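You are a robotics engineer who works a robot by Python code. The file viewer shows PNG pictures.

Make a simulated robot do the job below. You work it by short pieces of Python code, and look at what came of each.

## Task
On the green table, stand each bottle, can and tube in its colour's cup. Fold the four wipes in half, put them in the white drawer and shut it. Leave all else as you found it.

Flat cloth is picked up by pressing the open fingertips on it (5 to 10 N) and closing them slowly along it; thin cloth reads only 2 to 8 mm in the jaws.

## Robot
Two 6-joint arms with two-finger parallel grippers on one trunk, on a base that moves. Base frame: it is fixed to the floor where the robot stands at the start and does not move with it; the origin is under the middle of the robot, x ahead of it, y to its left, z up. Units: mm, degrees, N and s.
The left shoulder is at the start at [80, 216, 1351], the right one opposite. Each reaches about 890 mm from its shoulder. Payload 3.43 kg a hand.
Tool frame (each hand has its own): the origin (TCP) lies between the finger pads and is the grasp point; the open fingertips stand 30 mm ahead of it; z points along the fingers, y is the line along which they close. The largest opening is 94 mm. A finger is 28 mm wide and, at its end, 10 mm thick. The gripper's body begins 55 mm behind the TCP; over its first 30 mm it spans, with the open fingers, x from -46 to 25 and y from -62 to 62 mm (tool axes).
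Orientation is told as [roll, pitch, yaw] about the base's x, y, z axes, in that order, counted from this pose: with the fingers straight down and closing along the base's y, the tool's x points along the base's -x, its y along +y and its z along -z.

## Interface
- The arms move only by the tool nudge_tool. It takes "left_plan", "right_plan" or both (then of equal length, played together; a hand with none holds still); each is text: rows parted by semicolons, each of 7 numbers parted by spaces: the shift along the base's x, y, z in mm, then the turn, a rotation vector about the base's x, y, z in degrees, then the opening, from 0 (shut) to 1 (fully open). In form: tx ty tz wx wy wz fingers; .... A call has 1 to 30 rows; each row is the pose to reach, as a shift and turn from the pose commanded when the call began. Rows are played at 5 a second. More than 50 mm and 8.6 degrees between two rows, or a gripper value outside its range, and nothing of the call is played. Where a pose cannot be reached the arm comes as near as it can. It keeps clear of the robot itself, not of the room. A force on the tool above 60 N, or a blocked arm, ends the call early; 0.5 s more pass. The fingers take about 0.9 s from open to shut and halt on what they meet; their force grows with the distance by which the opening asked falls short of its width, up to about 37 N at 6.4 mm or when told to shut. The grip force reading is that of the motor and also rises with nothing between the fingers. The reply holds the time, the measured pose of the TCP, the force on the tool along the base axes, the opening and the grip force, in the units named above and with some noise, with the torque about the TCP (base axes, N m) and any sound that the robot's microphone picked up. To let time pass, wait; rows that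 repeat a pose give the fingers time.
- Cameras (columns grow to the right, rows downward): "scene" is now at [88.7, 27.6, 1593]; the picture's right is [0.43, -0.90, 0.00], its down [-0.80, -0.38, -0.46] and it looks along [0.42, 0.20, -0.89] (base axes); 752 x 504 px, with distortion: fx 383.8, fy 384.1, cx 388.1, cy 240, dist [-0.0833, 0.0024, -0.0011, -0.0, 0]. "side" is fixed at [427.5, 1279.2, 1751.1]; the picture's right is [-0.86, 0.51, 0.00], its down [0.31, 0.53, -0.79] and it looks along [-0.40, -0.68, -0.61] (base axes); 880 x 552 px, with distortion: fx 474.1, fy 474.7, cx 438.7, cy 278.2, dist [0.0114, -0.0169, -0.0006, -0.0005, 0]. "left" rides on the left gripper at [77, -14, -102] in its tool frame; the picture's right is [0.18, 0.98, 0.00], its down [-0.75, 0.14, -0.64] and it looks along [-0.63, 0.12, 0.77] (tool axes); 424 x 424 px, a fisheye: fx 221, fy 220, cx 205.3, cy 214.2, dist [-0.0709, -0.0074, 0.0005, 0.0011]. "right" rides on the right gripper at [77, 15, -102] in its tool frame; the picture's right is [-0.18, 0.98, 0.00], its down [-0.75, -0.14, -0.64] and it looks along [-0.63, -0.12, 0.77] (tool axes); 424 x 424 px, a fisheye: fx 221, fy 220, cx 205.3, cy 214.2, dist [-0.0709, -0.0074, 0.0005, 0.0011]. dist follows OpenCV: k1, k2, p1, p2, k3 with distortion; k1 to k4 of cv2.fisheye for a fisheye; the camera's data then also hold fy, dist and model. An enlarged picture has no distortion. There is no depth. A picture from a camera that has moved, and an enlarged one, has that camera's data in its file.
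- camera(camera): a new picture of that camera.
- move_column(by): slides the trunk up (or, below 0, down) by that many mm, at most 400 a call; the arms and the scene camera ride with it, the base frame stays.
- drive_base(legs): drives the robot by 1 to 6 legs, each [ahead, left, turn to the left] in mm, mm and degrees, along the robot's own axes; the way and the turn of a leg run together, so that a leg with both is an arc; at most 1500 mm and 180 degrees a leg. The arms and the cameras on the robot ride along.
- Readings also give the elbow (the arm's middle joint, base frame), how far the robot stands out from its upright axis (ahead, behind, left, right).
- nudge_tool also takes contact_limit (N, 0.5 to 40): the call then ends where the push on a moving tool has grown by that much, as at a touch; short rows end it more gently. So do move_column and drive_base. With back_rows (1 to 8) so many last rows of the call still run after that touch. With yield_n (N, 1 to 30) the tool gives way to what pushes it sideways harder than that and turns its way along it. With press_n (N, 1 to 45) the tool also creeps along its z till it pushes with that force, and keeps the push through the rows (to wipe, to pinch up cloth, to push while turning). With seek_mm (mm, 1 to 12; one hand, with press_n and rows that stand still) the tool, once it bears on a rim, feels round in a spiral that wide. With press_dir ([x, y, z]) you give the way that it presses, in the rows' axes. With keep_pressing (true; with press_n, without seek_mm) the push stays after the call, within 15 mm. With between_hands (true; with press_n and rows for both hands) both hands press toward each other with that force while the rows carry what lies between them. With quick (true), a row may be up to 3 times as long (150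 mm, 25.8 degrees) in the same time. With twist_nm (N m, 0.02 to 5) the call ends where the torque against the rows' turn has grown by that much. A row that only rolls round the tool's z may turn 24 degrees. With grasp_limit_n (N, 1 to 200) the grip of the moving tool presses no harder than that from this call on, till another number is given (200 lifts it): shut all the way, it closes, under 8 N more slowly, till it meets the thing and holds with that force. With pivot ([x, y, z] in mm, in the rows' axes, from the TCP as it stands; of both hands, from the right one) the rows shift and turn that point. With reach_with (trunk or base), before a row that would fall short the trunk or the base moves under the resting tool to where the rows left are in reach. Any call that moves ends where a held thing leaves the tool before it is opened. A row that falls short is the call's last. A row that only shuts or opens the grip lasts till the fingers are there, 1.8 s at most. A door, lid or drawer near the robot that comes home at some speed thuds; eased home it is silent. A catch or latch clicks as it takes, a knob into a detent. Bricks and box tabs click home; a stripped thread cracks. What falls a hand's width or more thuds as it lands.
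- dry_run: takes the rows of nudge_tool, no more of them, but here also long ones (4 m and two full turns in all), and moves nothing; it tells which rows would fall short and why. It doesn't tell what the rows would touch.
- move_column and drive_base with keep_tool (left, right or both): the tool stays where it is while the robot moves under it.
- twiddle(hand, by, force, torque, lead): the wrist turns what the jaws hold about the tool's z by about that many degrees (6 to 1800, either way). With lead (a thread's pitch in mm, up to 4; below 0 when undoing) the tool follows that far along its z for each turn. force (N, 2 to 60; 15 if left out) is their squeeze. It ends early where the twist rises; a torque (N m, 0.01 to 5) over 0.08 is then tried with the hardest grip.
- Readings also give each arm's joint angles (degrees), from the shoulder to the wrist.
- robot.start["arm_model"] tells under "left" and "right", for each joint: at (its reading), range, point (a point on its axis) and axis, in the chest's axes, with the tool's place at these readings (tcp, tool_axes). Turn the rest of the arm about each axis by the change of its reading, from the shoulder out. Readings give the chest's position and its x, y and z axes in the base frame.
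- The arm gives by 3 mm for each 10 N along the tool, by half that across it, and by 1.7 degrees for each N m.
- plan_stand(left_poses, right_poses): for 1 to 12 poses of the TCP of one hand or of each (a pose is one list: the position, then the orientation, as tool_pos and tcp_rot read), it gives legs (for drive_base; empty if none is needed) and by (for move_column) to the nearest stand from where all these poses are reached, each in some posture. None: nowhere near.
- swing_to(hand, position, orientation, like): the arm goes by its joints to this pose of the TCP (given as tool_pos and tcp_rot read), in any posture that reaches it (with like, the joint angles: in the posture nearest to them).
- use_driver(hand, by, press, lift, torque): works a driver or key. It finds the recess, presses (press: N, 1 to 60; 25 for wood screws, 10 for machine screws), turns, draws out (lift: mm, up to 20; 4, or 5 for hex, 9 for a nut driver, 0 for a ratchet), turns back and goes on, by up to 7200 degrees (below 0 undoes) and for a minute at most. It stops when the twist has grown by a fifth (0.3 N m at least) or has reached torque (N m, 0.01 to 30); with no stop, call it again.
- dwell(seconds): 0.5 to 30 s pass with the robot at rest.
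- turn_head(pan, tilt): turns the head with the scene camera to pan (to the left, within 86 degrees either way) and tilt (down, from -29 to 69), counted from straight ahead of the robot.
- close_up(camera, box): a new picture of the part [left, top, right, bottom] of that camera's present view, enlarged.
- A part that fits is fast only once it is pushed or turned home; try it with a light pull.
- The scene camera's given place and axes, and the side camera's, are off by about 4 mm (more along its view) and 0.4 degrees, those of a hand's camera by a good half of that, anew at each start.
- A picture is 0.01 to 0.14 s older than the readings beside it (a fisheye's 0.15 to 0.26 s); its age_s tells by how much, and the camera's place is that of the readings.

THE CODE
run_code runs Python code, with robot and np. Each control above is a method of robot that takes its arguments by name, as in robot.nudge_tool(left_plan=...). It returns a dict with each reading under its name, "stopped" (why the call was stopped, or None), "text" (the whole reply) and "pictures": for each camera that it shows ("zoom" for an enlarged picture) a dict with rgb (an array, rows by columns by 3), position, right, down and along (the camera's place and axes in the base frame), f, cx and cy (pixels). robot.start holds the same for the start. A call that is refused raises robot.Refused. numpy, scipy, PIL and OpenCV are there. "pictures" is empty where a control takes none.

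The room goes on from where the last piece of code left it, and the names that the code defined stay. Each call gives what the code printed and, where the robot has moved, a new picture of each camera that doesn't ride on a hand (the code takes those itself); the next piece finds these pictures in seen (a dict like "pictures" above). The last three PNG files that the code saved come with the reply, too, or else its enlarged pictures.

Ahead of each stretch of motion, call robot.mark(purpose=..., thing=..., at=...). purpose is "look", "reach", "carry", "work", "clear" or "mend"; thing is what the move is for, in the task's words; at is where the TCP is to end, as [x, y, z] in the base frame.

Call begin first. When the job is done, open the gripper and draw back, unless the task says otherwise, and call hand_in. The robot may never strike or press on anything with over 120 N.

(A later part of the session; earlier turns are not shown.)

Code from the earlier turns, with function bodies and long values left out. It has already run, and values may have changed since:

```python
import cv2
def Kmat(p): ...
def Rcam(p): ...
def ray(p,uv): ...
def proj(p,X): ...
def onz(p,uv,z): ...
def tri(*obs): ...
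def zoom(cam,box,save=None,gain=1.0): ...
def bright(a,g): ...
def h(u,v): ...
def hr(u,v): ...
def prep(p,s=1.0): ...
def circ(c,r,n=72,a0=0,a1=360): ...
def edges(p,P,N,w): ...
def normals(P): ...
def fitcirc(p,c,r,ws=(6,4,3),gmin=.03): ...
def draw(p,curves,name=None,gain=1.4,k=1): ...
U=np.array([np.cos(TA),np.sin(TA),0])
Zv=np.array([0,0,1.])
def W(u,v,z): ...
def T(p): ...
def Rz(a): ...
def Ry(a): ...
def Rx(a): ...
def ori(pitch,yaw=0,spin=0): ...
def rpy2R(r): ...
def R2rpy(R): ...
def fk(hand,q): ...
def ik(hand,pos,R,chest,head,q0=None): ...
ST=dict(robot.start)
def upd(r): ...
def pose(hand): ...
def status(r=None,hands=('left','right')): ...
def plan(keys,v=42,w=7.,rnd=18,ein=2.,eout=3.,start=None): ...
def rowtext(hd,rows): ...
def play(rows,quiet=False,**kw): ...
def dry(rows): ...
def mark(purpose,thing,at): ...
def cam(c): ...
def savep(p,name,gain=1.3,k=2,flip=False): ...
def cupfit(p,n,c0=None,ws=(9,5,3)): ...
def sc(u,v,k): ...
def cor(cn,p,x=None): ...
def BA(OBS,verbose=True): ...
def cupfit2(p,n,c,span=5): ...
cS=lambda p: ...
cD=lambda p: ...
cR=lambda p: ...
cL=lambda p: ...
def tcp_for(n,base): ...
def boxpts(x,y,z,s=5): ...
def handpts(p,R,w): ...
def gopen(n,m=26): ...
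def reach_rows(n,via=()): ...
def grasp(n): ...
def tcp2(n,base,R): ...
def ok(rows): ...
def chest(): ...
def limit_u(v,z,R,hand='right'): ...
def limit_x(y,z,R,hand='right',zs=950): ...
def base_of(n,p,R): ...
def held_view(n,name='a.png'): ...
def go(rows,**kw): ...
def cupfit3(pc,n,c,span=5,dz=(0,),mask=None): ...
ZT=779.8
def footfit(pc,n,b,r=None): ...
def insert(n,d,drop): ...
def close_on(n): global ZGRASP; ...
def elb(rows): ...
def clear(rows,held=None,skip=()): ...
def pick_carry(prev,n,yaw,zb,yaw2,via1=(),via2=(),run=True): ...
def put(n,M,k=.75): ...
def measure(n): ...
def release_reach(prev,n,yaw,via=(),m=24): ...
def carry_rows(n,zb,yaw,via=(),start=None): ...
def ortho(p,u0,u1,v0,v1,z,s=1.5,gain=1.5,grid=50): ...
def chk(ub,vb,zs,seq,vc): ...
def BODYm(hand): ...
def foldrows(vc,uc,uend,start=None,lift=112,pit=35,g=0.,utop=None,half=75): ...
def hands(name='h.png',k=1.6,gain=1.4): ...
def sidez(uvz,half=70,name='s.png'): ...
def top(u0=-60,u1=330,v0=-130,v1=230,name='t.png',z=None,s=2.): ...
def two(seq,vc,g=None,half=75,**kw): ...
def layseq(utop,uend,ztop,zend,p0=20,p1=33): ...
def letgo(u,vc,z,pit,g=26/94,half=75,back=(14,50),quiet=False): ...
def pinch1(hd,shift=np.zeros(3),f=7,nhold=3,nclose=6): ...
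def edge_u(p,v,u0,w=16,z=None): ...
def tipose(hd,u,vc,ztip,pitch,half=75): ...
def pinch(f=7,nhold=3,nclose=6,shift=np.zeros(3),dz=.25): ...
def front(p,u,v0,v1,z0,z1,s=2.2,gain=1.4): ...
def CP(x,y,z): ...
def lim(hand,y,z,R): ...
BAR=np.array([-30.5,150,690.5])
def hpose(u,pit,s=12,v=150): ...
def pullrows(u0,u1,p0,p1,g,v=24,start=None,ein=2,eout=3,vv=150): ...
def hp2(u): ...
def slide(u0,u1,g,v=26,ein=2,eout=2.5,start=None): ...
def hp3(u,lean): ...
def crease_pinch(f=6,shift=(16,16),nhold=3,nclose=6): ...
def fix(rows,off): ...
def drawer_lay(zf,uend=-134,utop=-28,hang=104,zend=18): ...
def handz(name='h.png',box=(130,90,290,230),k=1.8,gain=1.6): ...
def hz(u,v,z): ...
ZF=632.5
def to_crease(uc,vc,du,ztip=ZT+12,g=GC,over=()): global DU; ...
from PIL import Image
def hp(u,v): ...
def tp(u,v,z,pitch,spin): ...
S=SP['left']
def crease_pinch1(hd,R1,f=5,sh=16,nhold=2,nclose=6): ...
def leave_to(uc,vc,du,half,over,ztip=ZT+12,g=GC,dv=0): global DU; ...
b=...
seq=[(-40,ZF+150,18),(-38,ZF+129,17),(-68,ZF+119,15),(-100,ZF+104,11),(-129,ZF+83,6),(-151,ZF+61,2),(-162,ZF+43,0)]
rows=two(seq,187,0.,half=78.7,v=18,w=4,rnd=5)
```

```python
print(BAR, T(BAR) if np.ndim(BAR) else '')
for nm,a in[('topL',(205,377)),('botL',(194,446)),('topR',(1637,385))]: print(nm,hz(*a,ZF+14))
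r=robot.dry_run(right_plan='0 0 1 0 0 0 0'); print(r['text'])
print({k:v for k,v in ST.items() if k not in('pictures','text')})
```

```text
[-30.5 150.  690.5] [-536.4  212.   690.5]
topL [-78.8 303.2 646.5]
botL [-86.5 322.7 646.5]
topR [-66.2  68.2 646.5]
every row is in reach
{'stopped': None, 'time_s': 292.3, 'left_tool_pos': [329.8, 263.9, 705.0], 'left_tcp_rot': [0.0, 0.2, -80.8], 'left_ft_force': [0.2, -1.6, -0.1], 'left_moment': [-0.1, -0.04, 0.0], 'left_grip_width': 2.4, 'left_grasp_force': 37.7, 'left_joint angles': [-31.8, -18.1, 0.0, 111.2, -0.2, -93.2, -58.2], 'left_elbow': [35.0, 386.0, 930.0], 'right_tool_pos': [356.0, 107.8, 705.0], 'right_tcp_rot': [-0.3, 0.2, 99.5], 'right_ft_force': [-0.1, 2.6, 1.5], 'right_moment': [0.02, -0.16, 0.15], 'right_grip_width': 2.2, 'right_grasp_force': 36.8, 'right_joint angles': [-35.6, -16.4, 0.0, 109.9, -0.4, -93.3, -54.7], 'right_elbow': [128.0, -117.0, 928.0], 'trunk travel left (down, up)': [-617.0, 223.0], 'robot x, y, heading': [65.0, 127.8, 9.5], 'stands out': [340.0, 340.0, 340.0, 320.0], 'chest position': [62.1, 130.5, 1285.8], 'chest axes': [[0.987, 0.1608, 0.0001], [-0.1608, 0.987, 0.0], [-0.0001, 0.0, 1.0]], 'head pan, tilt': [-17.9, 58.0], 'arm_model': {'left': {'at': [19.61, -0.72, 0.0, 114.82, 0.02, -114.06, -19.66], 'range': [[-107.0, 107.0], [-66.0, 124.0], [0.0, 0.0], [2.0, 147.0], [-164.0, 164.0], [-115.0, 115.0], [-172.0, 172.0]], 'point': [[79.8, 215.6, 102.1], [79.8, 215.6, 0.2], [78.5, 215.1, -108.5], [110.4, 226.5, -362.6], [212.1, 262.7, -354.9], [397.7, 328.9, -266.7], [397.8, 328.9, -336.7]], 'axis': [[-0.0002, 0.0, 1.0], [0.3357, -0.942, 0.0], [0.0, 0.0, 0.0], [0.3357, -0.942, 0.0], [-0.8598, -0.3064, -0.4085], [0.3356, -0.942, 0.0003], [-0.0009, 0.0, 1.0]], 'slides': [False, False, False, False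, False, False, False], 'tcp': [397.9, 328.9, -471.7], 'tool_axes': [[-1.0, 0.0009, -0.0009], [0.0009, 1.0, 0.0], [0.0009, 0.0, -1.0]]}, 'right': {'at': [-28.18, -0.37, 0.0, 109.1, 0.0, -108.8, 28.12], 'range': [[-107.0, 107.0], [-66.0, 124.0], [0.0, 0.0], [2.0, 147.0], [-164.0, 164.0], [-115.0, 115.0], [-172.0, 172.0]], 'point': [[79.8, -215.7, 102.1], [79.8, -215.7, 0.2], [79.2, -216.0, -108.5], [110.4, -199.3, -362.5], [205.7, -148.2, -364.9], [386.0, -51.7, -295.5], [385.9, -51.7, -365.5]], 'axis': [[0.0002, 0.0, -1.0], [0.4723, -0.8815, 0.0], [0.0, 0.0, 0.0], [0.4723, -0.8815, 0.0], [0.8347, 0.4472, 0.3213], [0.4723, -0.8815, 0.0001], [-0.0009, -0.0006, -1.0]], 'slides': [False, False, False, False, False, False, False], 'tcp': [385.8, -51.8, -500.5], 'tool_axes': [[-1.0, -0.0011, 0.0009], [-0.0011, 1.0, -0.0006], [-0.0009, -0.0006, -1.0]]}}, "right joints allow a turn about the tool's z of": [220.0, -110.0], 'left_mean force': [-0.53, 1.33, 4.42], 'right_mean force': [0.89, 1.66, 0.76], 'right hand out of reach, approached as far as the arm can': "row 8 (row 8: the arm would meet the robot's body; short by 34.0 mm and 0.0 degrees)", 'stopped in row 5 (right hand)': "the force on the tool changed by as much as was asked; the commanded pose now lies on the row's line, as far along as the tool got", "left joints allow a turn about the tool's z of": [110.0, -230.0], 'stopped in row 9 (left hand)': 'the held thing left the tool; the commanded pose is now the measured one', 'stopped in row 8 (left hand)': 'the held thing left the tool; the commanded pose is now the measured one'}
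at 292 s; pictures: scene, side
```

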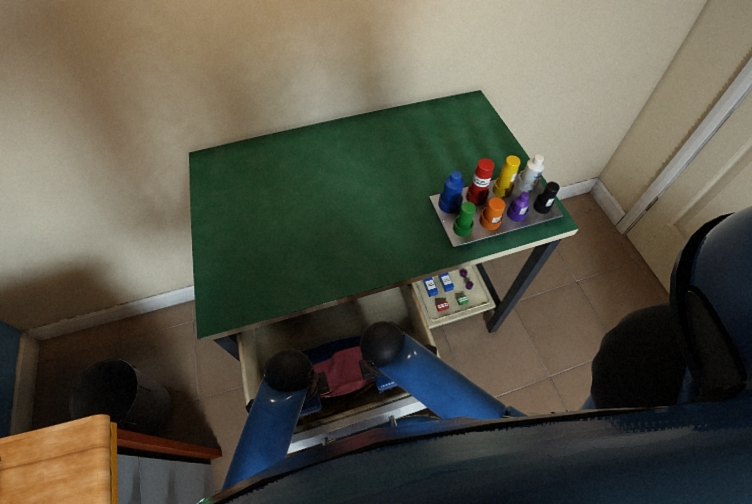

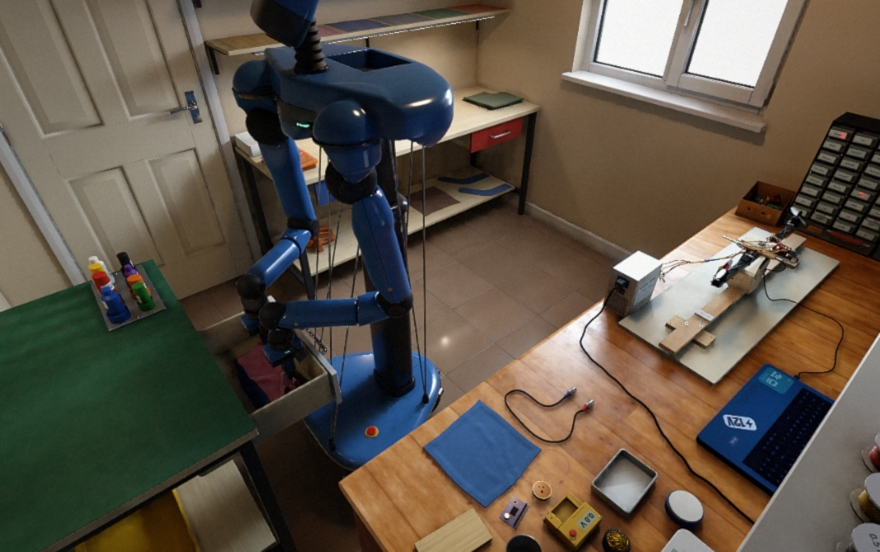

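```python
G=28/94
op={hd:[(pose(hd)[0],pose(hd)[1],14/94),(pose(hd)[0]+Zv*1,pose(hd)[1],28/94),(pose(hd)[0]+Zv*4,pose(hd)[1],36/94)] for hd in('left','right')}
pb,Rb=hp3(-284,8)
pl,Rl=pose('left'); pr,Rr=pose('right')
kL=[(pl+Zv*45,Rl,36/94),tp(-150,285,770,8,S)+(.5,),tp(-125,360,800,12,S)+(.8,)]
kR=[(pr+Zv*45,Rr,36/94),tp(-175,118,768,2,90)+(32/94,),(pb-Rb[:,2]*92+U*70,Rb,G)]
rows1=plan({'left':kL,'right':kR},v=30,w=5,rnd=10,ein=1.5,eout=2,start={hd:op[hd][-1] for hd in op})
rows1={hd:op[hd]+rows1[hd] for hd in op}
print(len(rows1['left']),ok(rows1),[tuple(int(x) for x in T(a+30*b[:,2])) for a,b,c in rows1['right']])
st={hd:rows1[hd][-1] for hd in op}
r2=plan({'right':[(pb-Rb[:,2]*90,Rb,G),(pb,Rb,G)]},v=24,rnd=5,start=st)
r3=plan({'right':[hp3(-266,8*.9)+(14/94,),hp3(-240,0)+(14/94,)]},v=20,rnd=0,start={'right':r2['right'][-1]})
allr={'right':rows1['right']+r2['right']+r3['right']}; allr['left']=rows1['left']+[rows1['left'][-1]]*(len(allr['right'])-len(rows1['left']))
print(len(allr['right']),[tuple(int(x) for x in T(a+30*b[:,2])) for a,b,c in r2['right']]); print(ok({hd:allr[hd][-30:] for hd in allr}))
```

```text
11 (True, 'every row is in reach') [(-161, 108, 675), (-161, 108, 676), (-161, 108, 679), (-161, 108, 689), (-162, 108, 715), (-167, 112, 741), (-175, 117, 763), (-187, 124, 768), (-200, 131, 769), (-210, 137, 770), (-213, 139, 770)]
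26 [(-219, 139, 770), (-236, 139, 770), (-257, 139, 769), (-277, 139, 768), (-283, 141, 753), (-283, 144, 732), (-284, 147, 711), (-284, 149, 694), (-284, 151, 683), (-284, 152, 679)]
(True, 'every row is in reach')
at 292 s; pictures: scene, side
```

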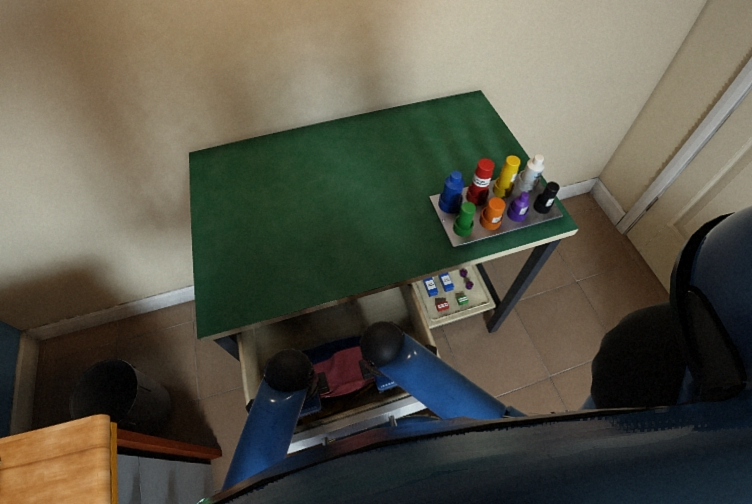

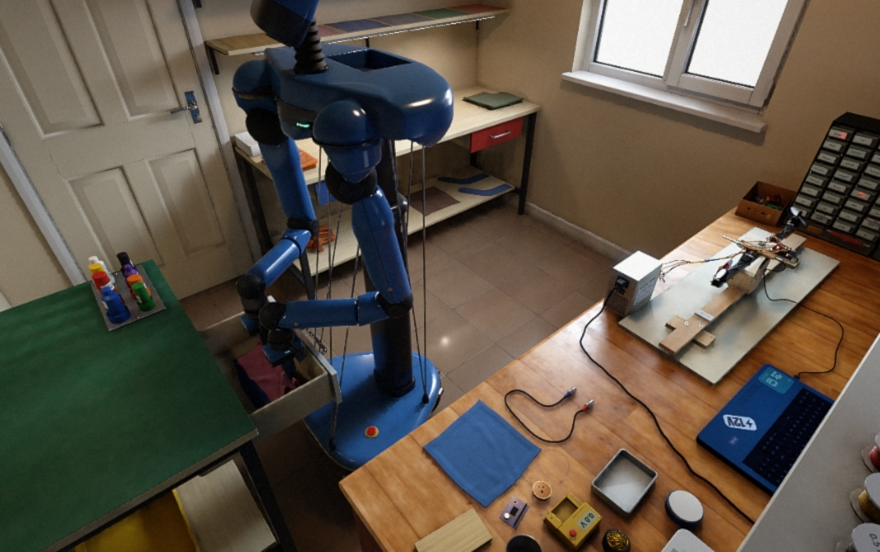

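```python
mark('clear','pink wipe',rows1['right'][-1][0])
r=go(rows1)
p_=top(-230,0,20,370,z=ZF+20,s=2.4); handz('h.png',box=(70,30,350,290),k=2,gain=1.9); PS=sidez((-140,190,ZF+50),62)
```

```text
t 295.8 stopped: None chest [-448.2  177.9 1285.8]
  left uvz [-131.5  360.3  829.4] rot [11.9, 0.0, -80.8] F [0.7, 0.1, -0.5] w 76.1 gf 0.0 q [-9.7, -23.2, 0.0, 136.6, -2.0, -101.6, -81.0]
  right uvz [-214.4  134.   800.2] rot [0.1, -8.0, 99.2] F [2.4, 2.1, -0.5] w 29.3 gf 0.0 q [-42.9, -22.1, 0.0, 130.9, 6.1, -103.3, -45.3]
at 296 s; pictures: scene, side, t.png, h.png, s.png
```

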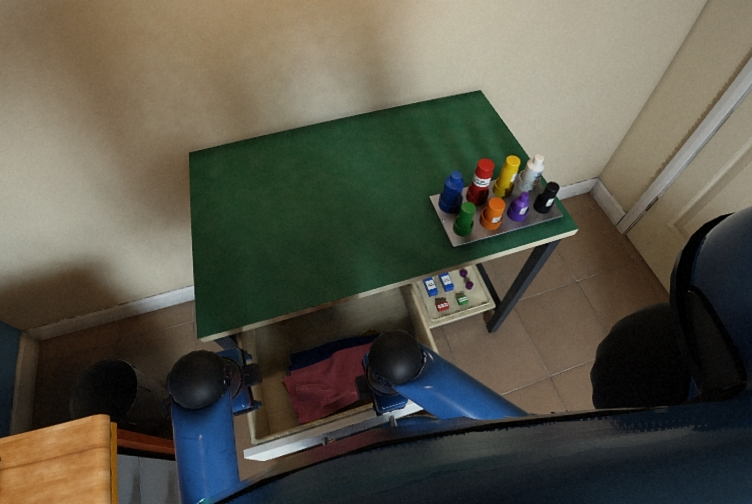

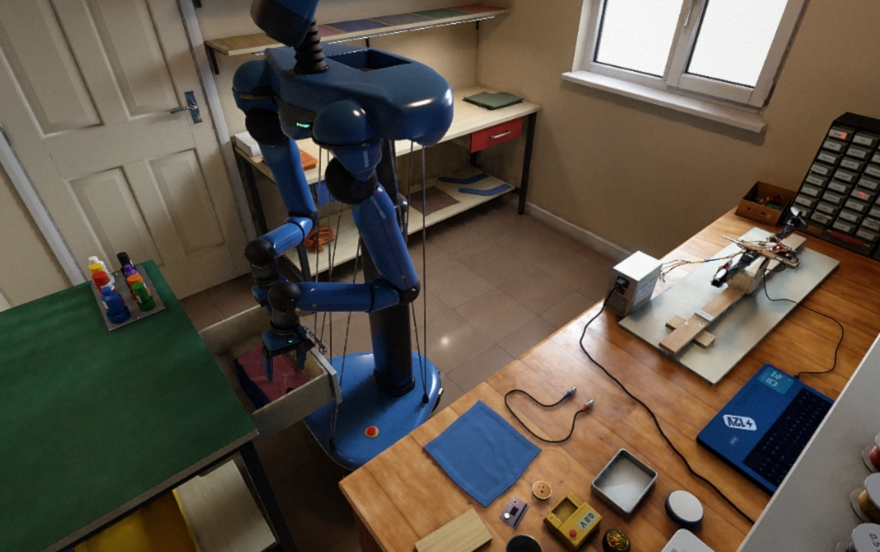

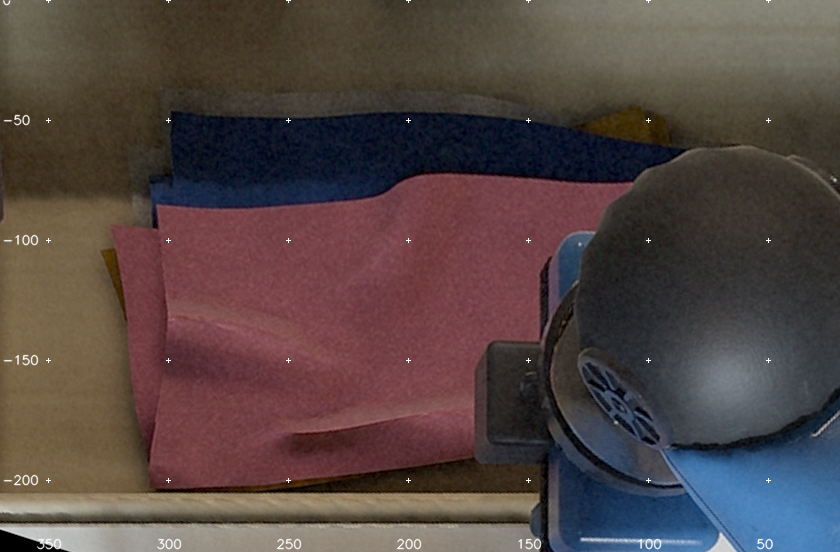

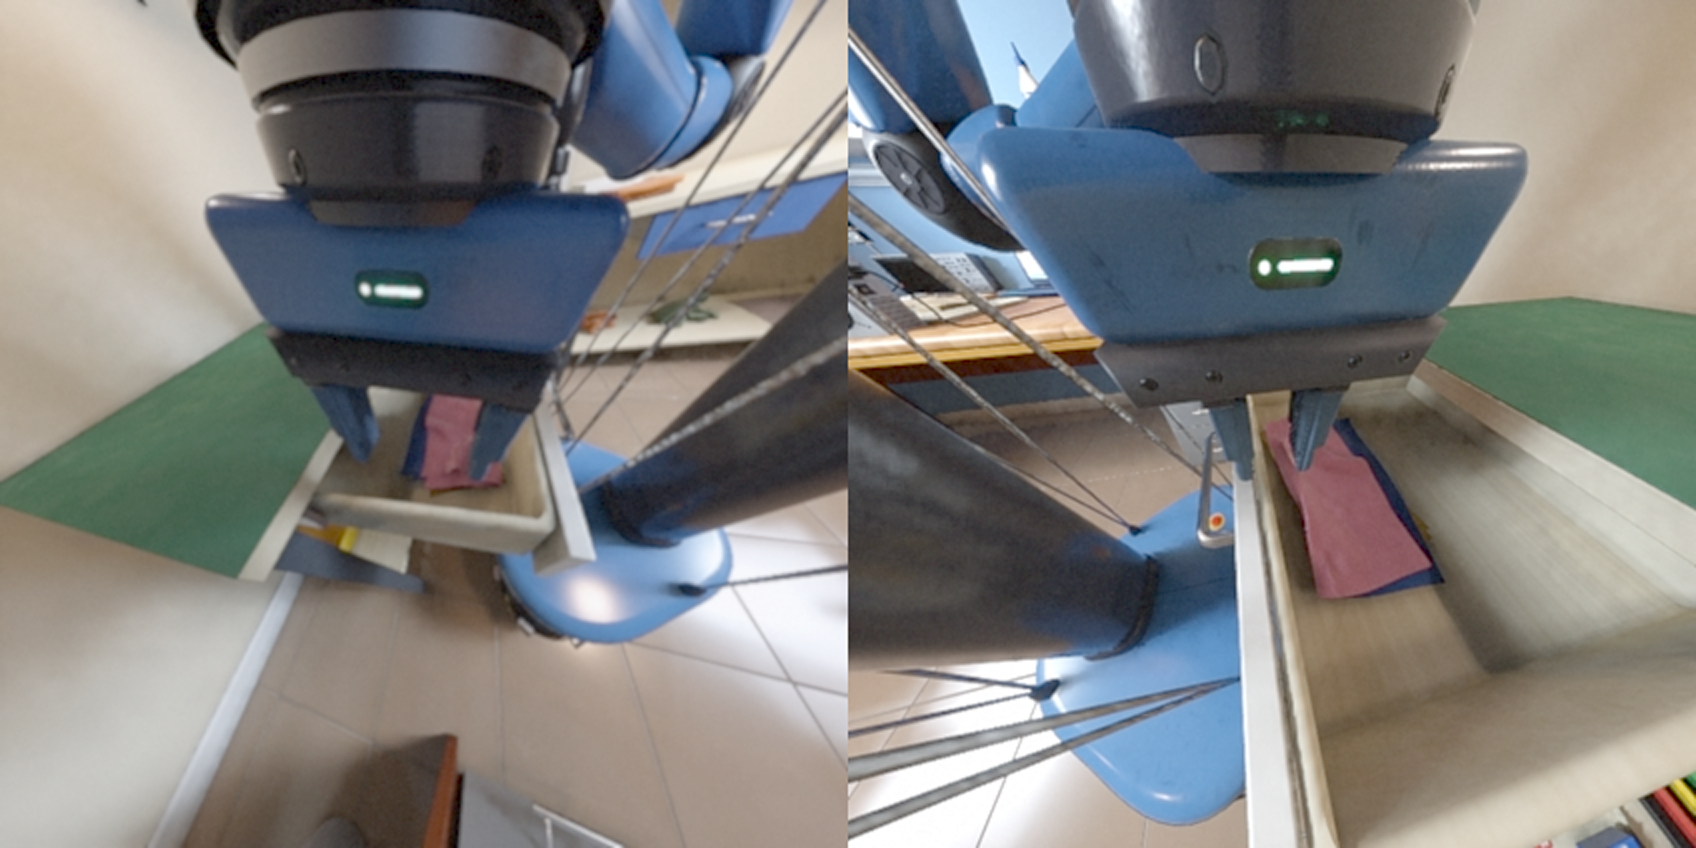

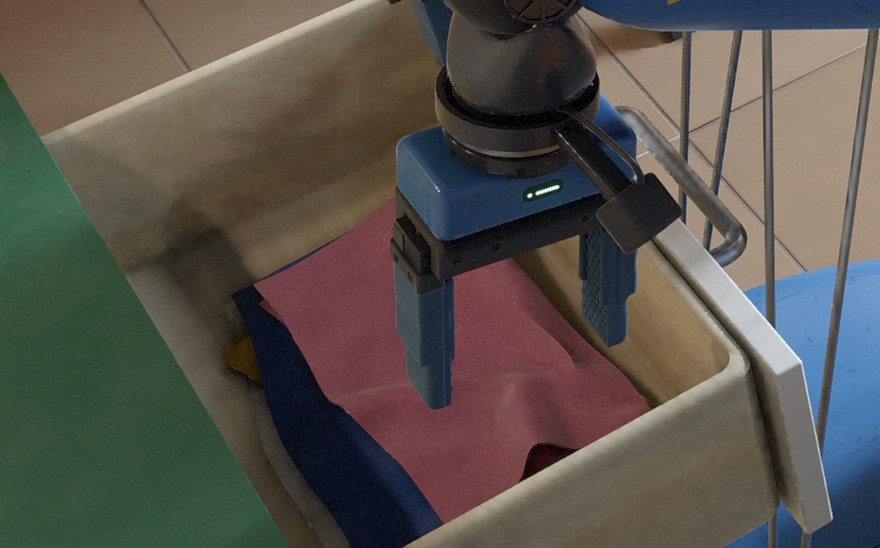

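```python
pl_=cor('left',zoom('left',(150,110,230,190))); pr_=cor('right',zoom('right',(130,90,240,200)))
im=np.concatenate([bright(q['rgb'],1.8)[::-1,::-1] for q in(pl_,pr_)],1); Image.fromarray(cv2.resize(im,None,fx=2,fy=2,interpolation=cv2.INTER_CUBIC)).save('h2.png')
print(T(onz(*hp(1207,500),690.5)),T(onz(*hp(1203,535),690.5)),T(onz(cD(PS),(690,180),690.5)))
```

```text
[-280.8  156.6  690.5] [-282.7  122.7  690.5] [-287.8  195.   690.5]
at 296 s; pictures: h2.png
```

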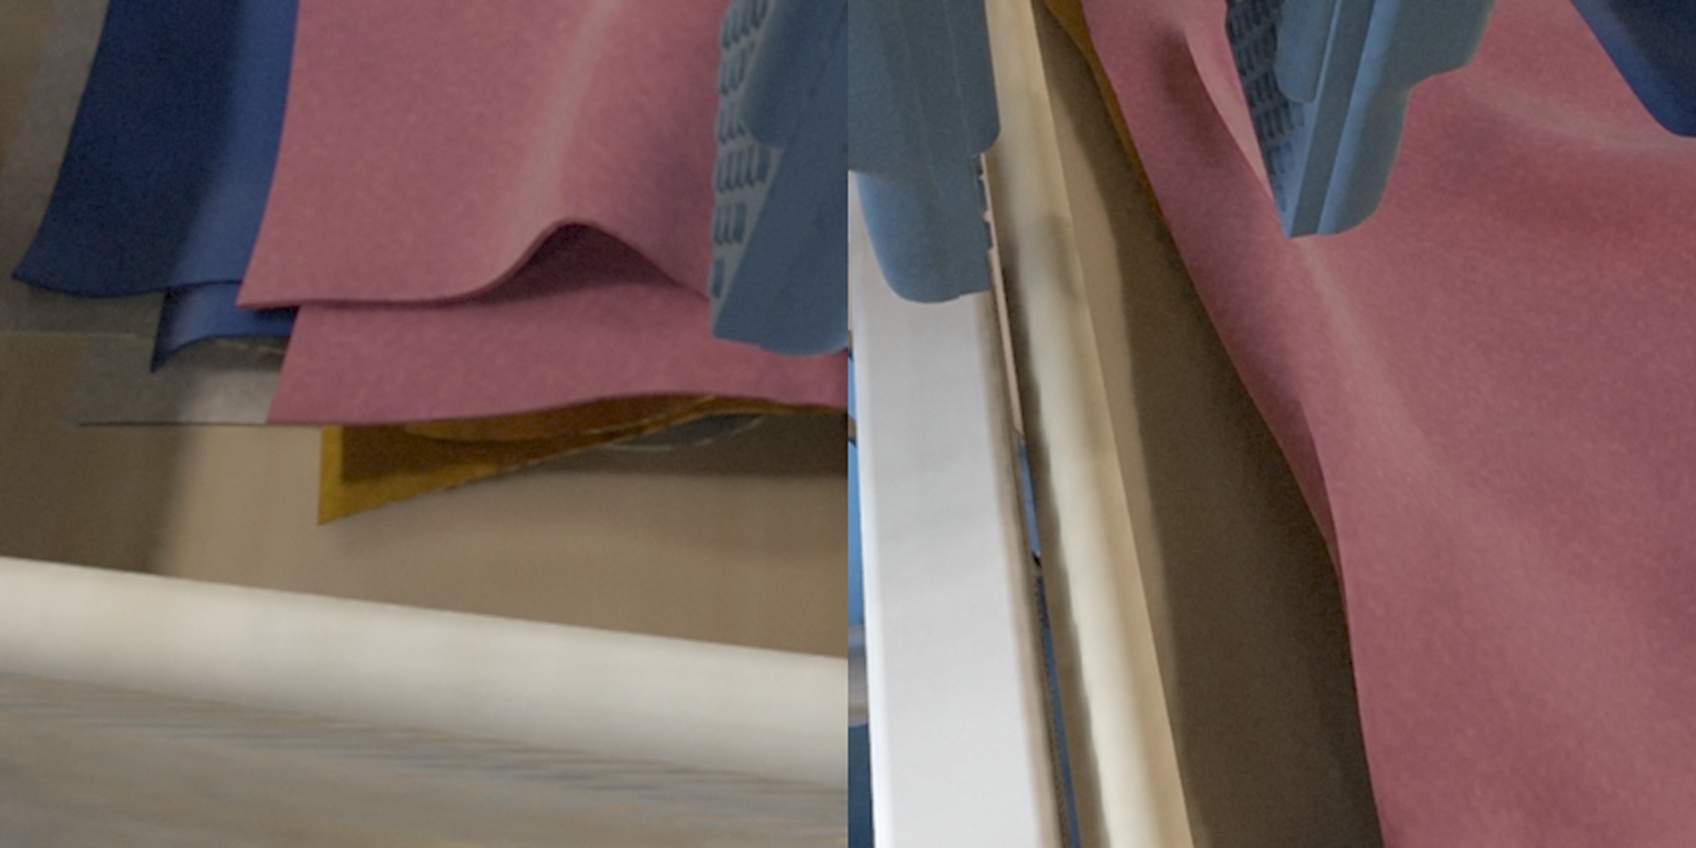

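```python
G=26/94
pb,Rb=hp3(-284.5,8)
mark('reach','white drawer',pb)
r2=plan({'right':[(pb-Rb[:,2]*92,Rb,G),(pb,Rb,G)]},v=22,rnd=5,ein=2,eout=3)
print([tuple(int(x) for x in T(a+30*b[:,2])) for a,b,c in r2['right']])
r=go(r2)
PS=sidez((-270,160,710),34); handz('h.png',box=(120,60,320,260),k=2,gain=1.4)
```

```text
[(-220, 138, 770), (-236, 138, 770), (-258, 138, 770), (-279, 139, 770), (-284, 141, 754), (-284, 144, 733), (-284, 147, 712), (-284, 149, 694), (-284, 151, 683), (-284, 152, 679)]
t 298.2 stopped: None chest [-448.1  177.7 1285.8]
  right uvz [-284.5  148.   709.2] rot [0.1, -7.9, 99.2] F [0.3, 1.4, -1.3] w 26.2 gf 0.1 q [-61.9, -28.3, 0.0, 118.3, 3.8, -83.1, -28.2]
at 298 s; pictures: scene, side, s.png, h.png
```

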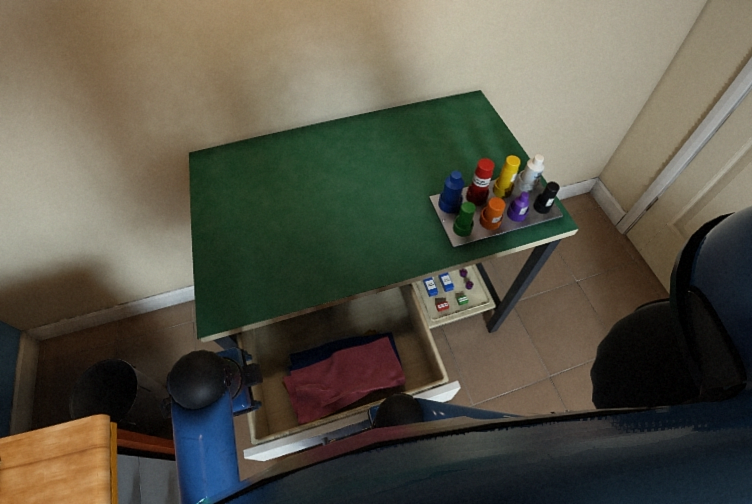

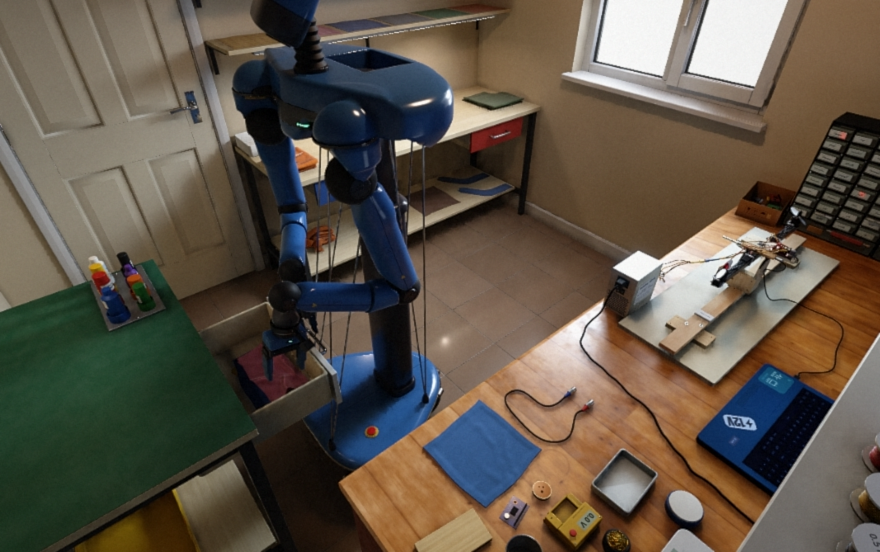

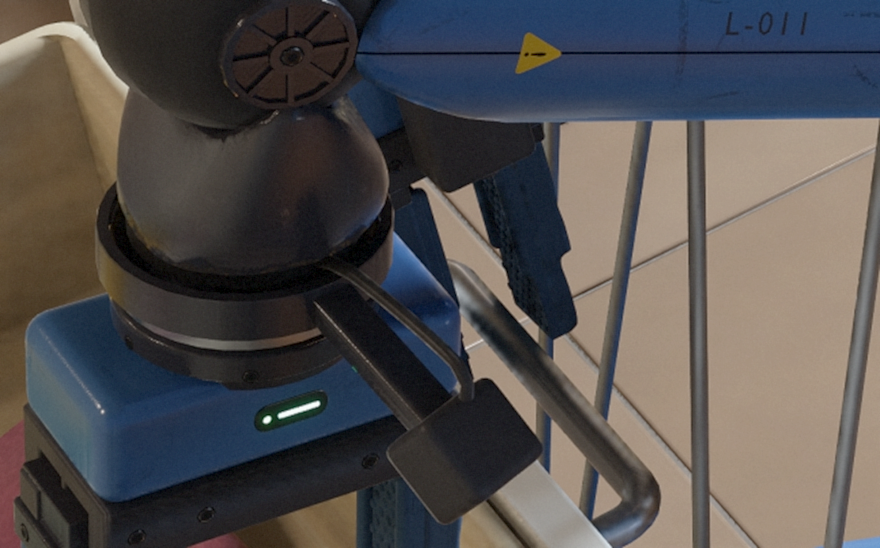

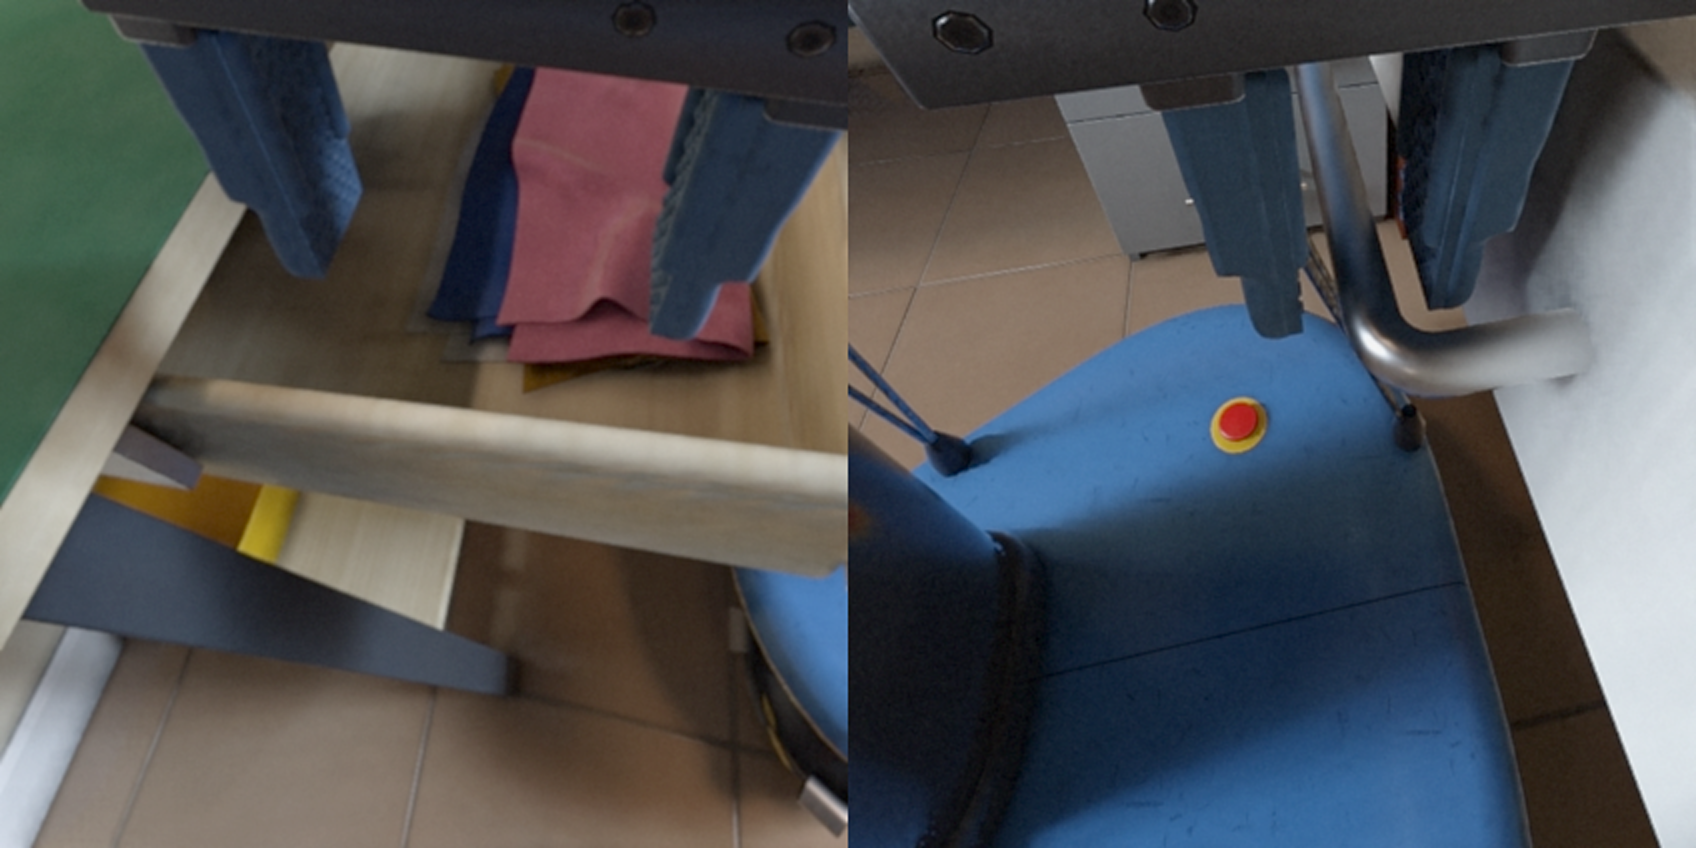

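```python
g=14/94
mark('work','white drawer',hp2(-30.5)[0])
p,R=pose('right')
pre=[(p,R,g)]
keys=[hp3(-266,7.5)+(g,),hp3(-240,4)+(g,),hp3(-210,0)+(g,)]+[hp2(u)+(g,) for u in(-180,-150,-120,-90,-50)]
r3=plan({'right':keys},v=22,rnd=0,ein=3,eout=3,start={'right':pre[-1]})
rows={'right':pre+r3['right']}
print(len(rows['right']),ok(rows))
r=go(rows); print([l for l in r['text'].split('\n') if 'sound' in l.lower() or 'heard' in l.lower()])
if not r['stopped']:
    rows={'right':[hp2(u)+(g,) for u in(-46,-42,-38,-35,-32,-30,-28,-26.5,-25)]}
    r=go(rows,contact_limit=9); print(r['text'])
PS=sidez((-20,190,720),55); handz('h.png',box=(100,50,330,280),k=2,gain=1.4)
```

```text
15 (True, 'every row is in reach')
t 301.9 stopped: None chest [-448.1  177.7 1285.7]
  right uvz [-56.4 150.8 700.3] rot [-34.8, -0.1, 99.4] F [-1.2, 0.0, -4.7] w 14.6 gf 1.4 q [-44.0, -12.8, 0.0, 99.5, -26.3, -62.6, -38.9]
[]
t 304.2 stopped: None chest [-448.   177.9 1285.7]
  right uvz [-32.4 150.3 700.1] rot [-35.2, 0.0, 99.5] F [-1.2, 1.2, -4.9] w 14.6 gf 1.8 q [-40.8, -10.2, 0.0, 97.0, -25.4, -61.1, -42.1]
  ! heard: thud
time_s: 304.2
left_tool_pos: [345.3, 361.5, 829.2]
left_tcp_rot: [11.9, 0.0, -80.8]
left_ft_force: [0.7, 0.1, -0.5]
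left_moment: [-0.13, 0.11, -0.1]
left_grip_width: 76.1
left_grasp_force: 0.0
left_joint angles: [-9.7, -23.3, 0.0, 136.6, -2.0, -101.6, -81.0]
left_elbow: [-3.0, 357.0, 938.0]
right_tool_pos: [476.9, 170.1, 700.1]
right_tcp_rot: [-35.2, 0.0, 99.5]
right_ft_force: [-1.2, 1.2, -4.9]
right_moment: [-0.31, 0.0, -0.07]
right_grip_width: 14.6
right_grasp_force: 1.8
right_joint angles: [-40.8, -10.2, 0.0, 97.0, -25.4, -61.1, -42.1]
right_elbow: [158.0, -91.0, 923.0]
right joints allow a turn about the tool's z of: [210.0, -130.0]
trunk travel left (down, up): [-617.0, 223.0]
robot x, y, heading: [65.0, 127.8, 9.5]
stands out: [450.0, 340.0, 340.0, 320.0]
chest position: [62.2, 130.6, 1285.7]
chest axes: [[0.987, 0.1608, -0.0001], [-0.1608, 0.987, 0.0], [0.0001, 0.0001, 1.0]]
head pan, tilt: [-17.9, 58.0]
heard: thud
at 304 s; pictures: scene, side, s.png, h.png
```

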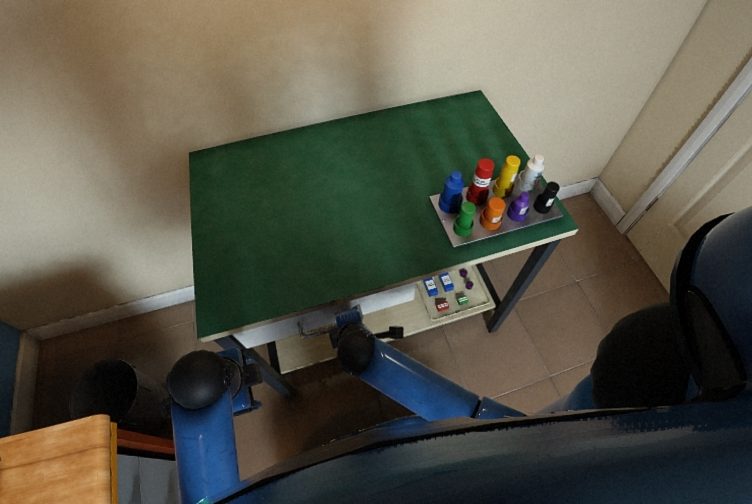

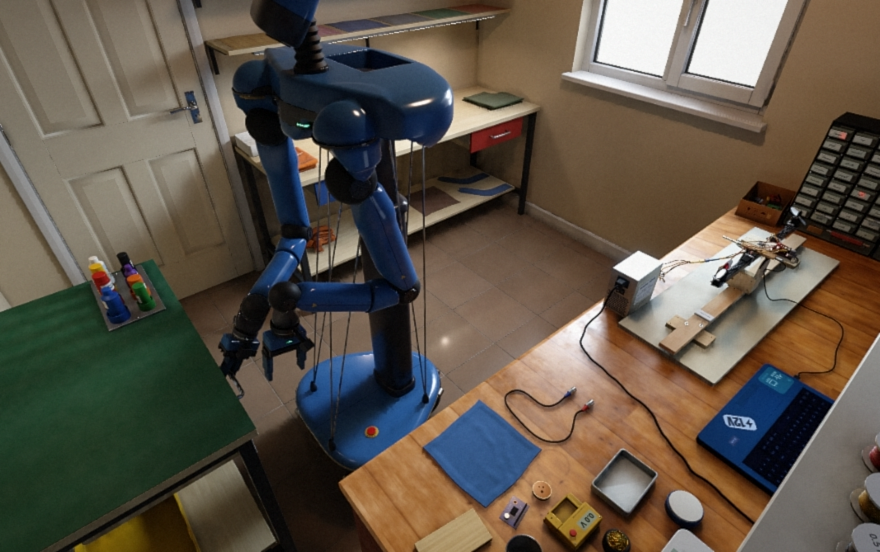

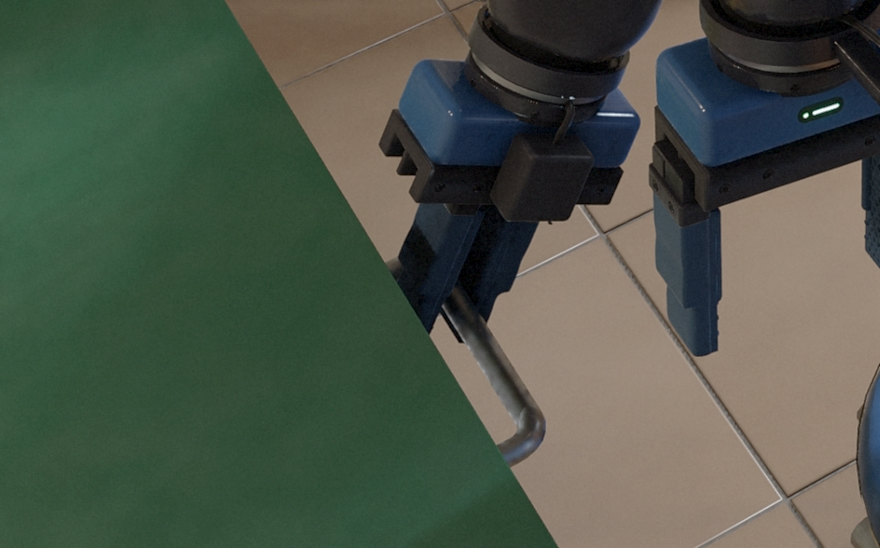

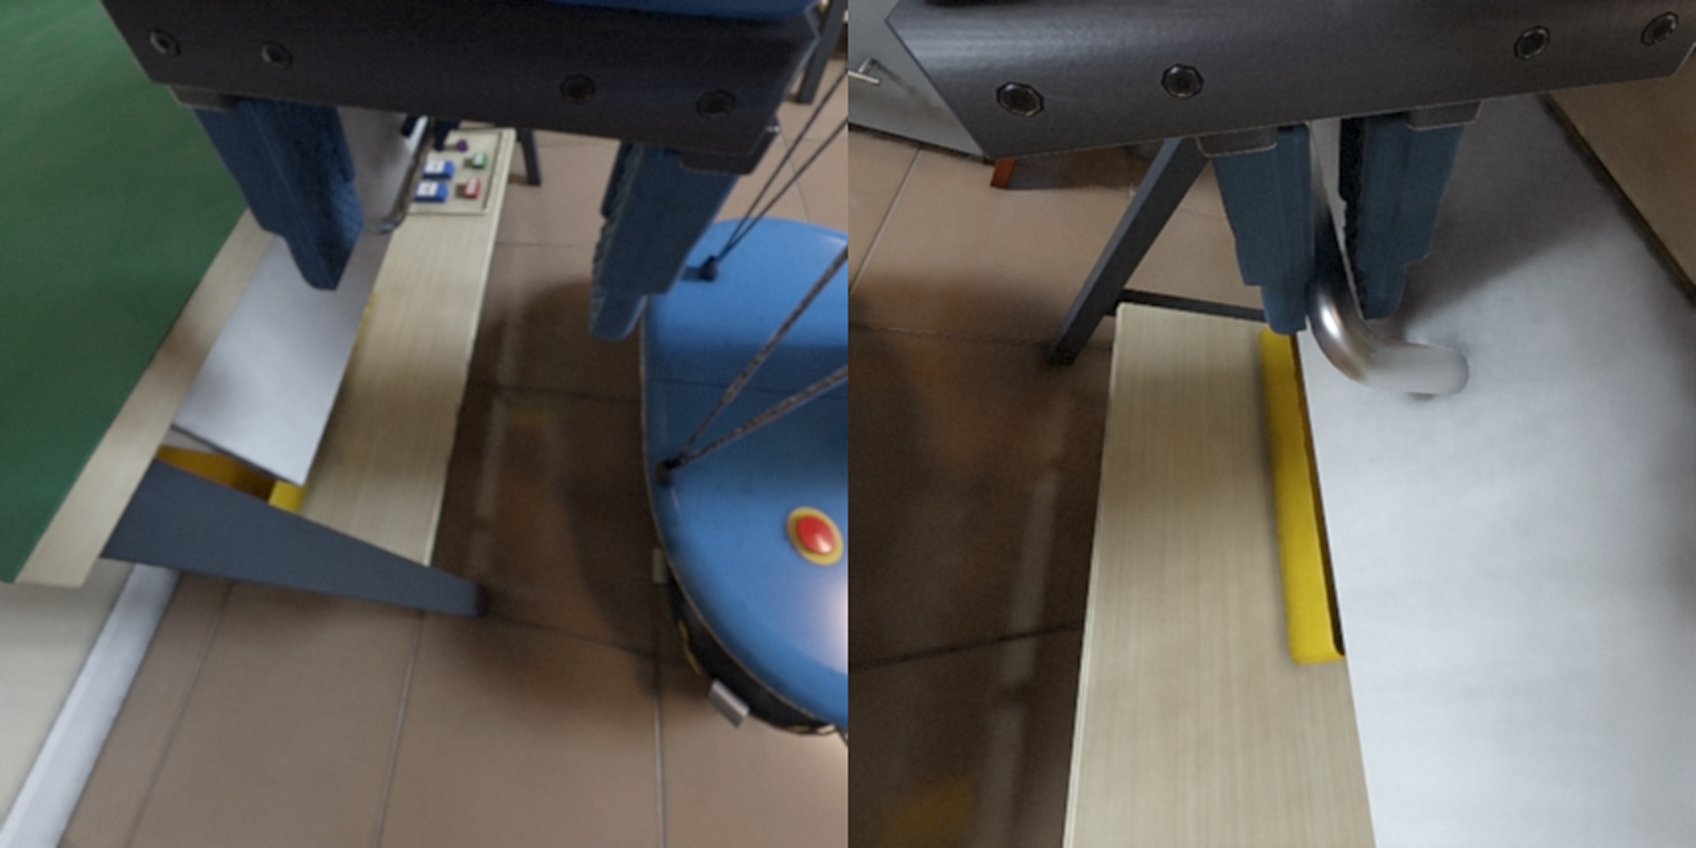

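```python
s0=robot.start['pictures']['side']['rgb']; s1=cam('side')['rgb']
def crop(a): return cv2.resize(bright(a[362:410,218:262],1.5),None,fx=14,fy=14,interpolation=cv2.INTER_CUBIC)
Image.fromarray(np.concatenate([crop(s0),crop(s1)],1)).save('c.png')
D_=cD(PS); print(T(onz(D_,(497,360),690.5)),T(onz(D_,(525,405),690.5)))
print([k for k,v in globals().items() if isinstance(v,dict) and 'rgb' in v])
```

```text
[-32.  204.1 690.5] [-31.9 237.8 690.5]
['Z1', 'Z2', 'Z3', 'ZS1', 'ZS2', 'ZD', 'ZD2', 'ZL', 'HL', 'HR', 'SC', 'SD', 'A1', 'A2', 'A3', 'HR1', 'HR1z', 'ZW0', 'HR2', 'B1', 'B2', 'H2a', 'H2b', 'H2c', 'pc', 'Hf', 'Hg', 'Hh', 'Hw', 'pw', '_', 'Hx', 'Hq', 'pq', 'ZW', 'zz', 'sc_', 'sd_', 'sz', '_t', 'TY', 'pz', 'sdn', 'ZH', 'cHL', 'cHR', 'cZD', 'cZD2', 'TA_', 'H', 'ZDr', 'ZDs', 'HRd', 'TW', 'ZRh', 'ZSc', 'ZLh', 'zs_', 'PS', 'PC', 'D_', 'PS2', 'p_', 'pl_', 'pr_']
at 304 s; pictures: c.png
```

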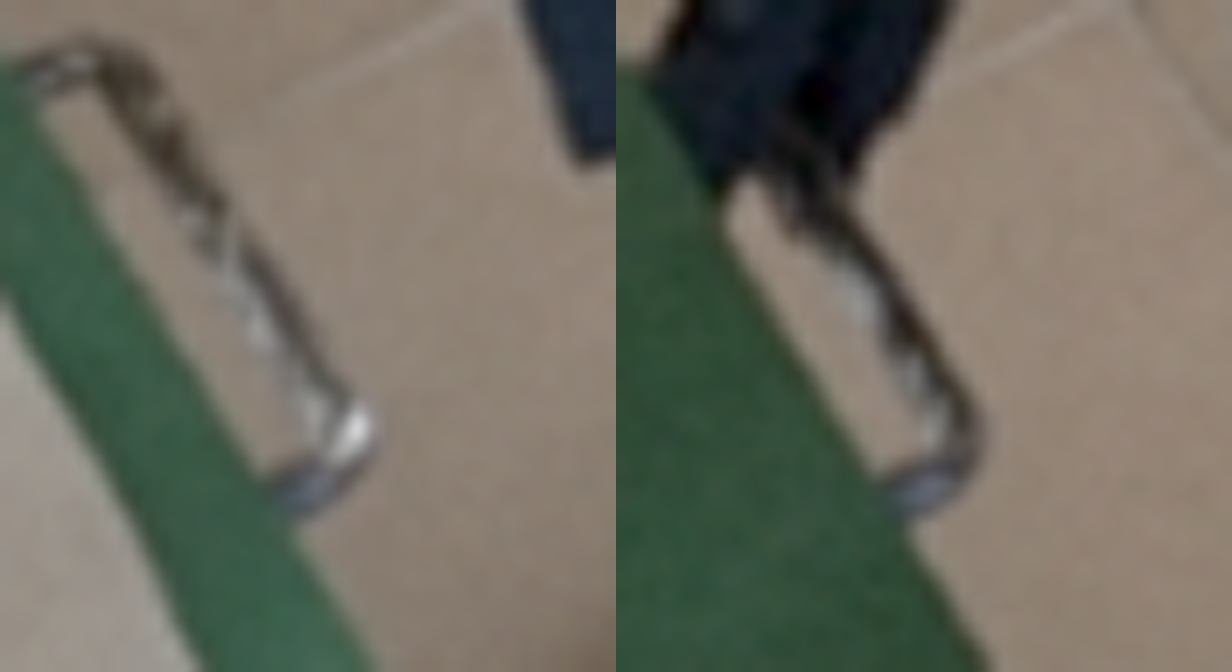

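```python
p,R=pose('right')
pe,Re=tp(-131,60,800,12,90)
mark('clear','white drawer',pe)
pre=[(p-U*1.0,R,24/94),(p-U*1.5-R[:,2]*3,R,24/94)]
r4=plan({'right':[(p-U*1.5-R[:,2]*48,R,26/94),(pe,Re,.8)]},v=28,w=6,rnd=8,ein=1.5,eout=3,start={'right':pre[-1]})
rows={'right':pre+r4['right']}
print(len(rows['right']),[tuple(int(x) for x in T(a+30*b[:,2])) for a,b,c in rows['right']],clear(rows['right']))
r=go(rows)
s1=cam('side')['rgb']; Image.fromarray(np.concatenate([crop(s0),crop(s1)],1)).save('c.png')
zoom('scene',(415,140,590,257),'z.png',1.3); zoom('side',(75,240,185,340),'s.png',1.3)
```

```text
12 [(-16, 150, 675), (-18, 150, 678), (-23, 150, 685), (-36, 150, 704), (-50, 142, 721), (-65, 128, 735), (-79, 113, 749), (-94, 98, 763), (-108, 83, 777), (-120, 70, 789), (-128, 62, 797), (-130, 60, 800)] (233.1, 'cupgreen', 0)
t 306.8 stopped: None chest [-448.   177.8 1285.8]
  right uvz [-136.8   60.   830. ] rot [-11.9, 0.0, 99.1] F [0.1, 3.1, -1.0] w 73.4 gf 0.1 q [-27.4, -20.4, 0.0, 134.8, -5.7, -103.7, -64.4]
at 307 s; pictures: scene, side, c.png, z.png, s.png
```

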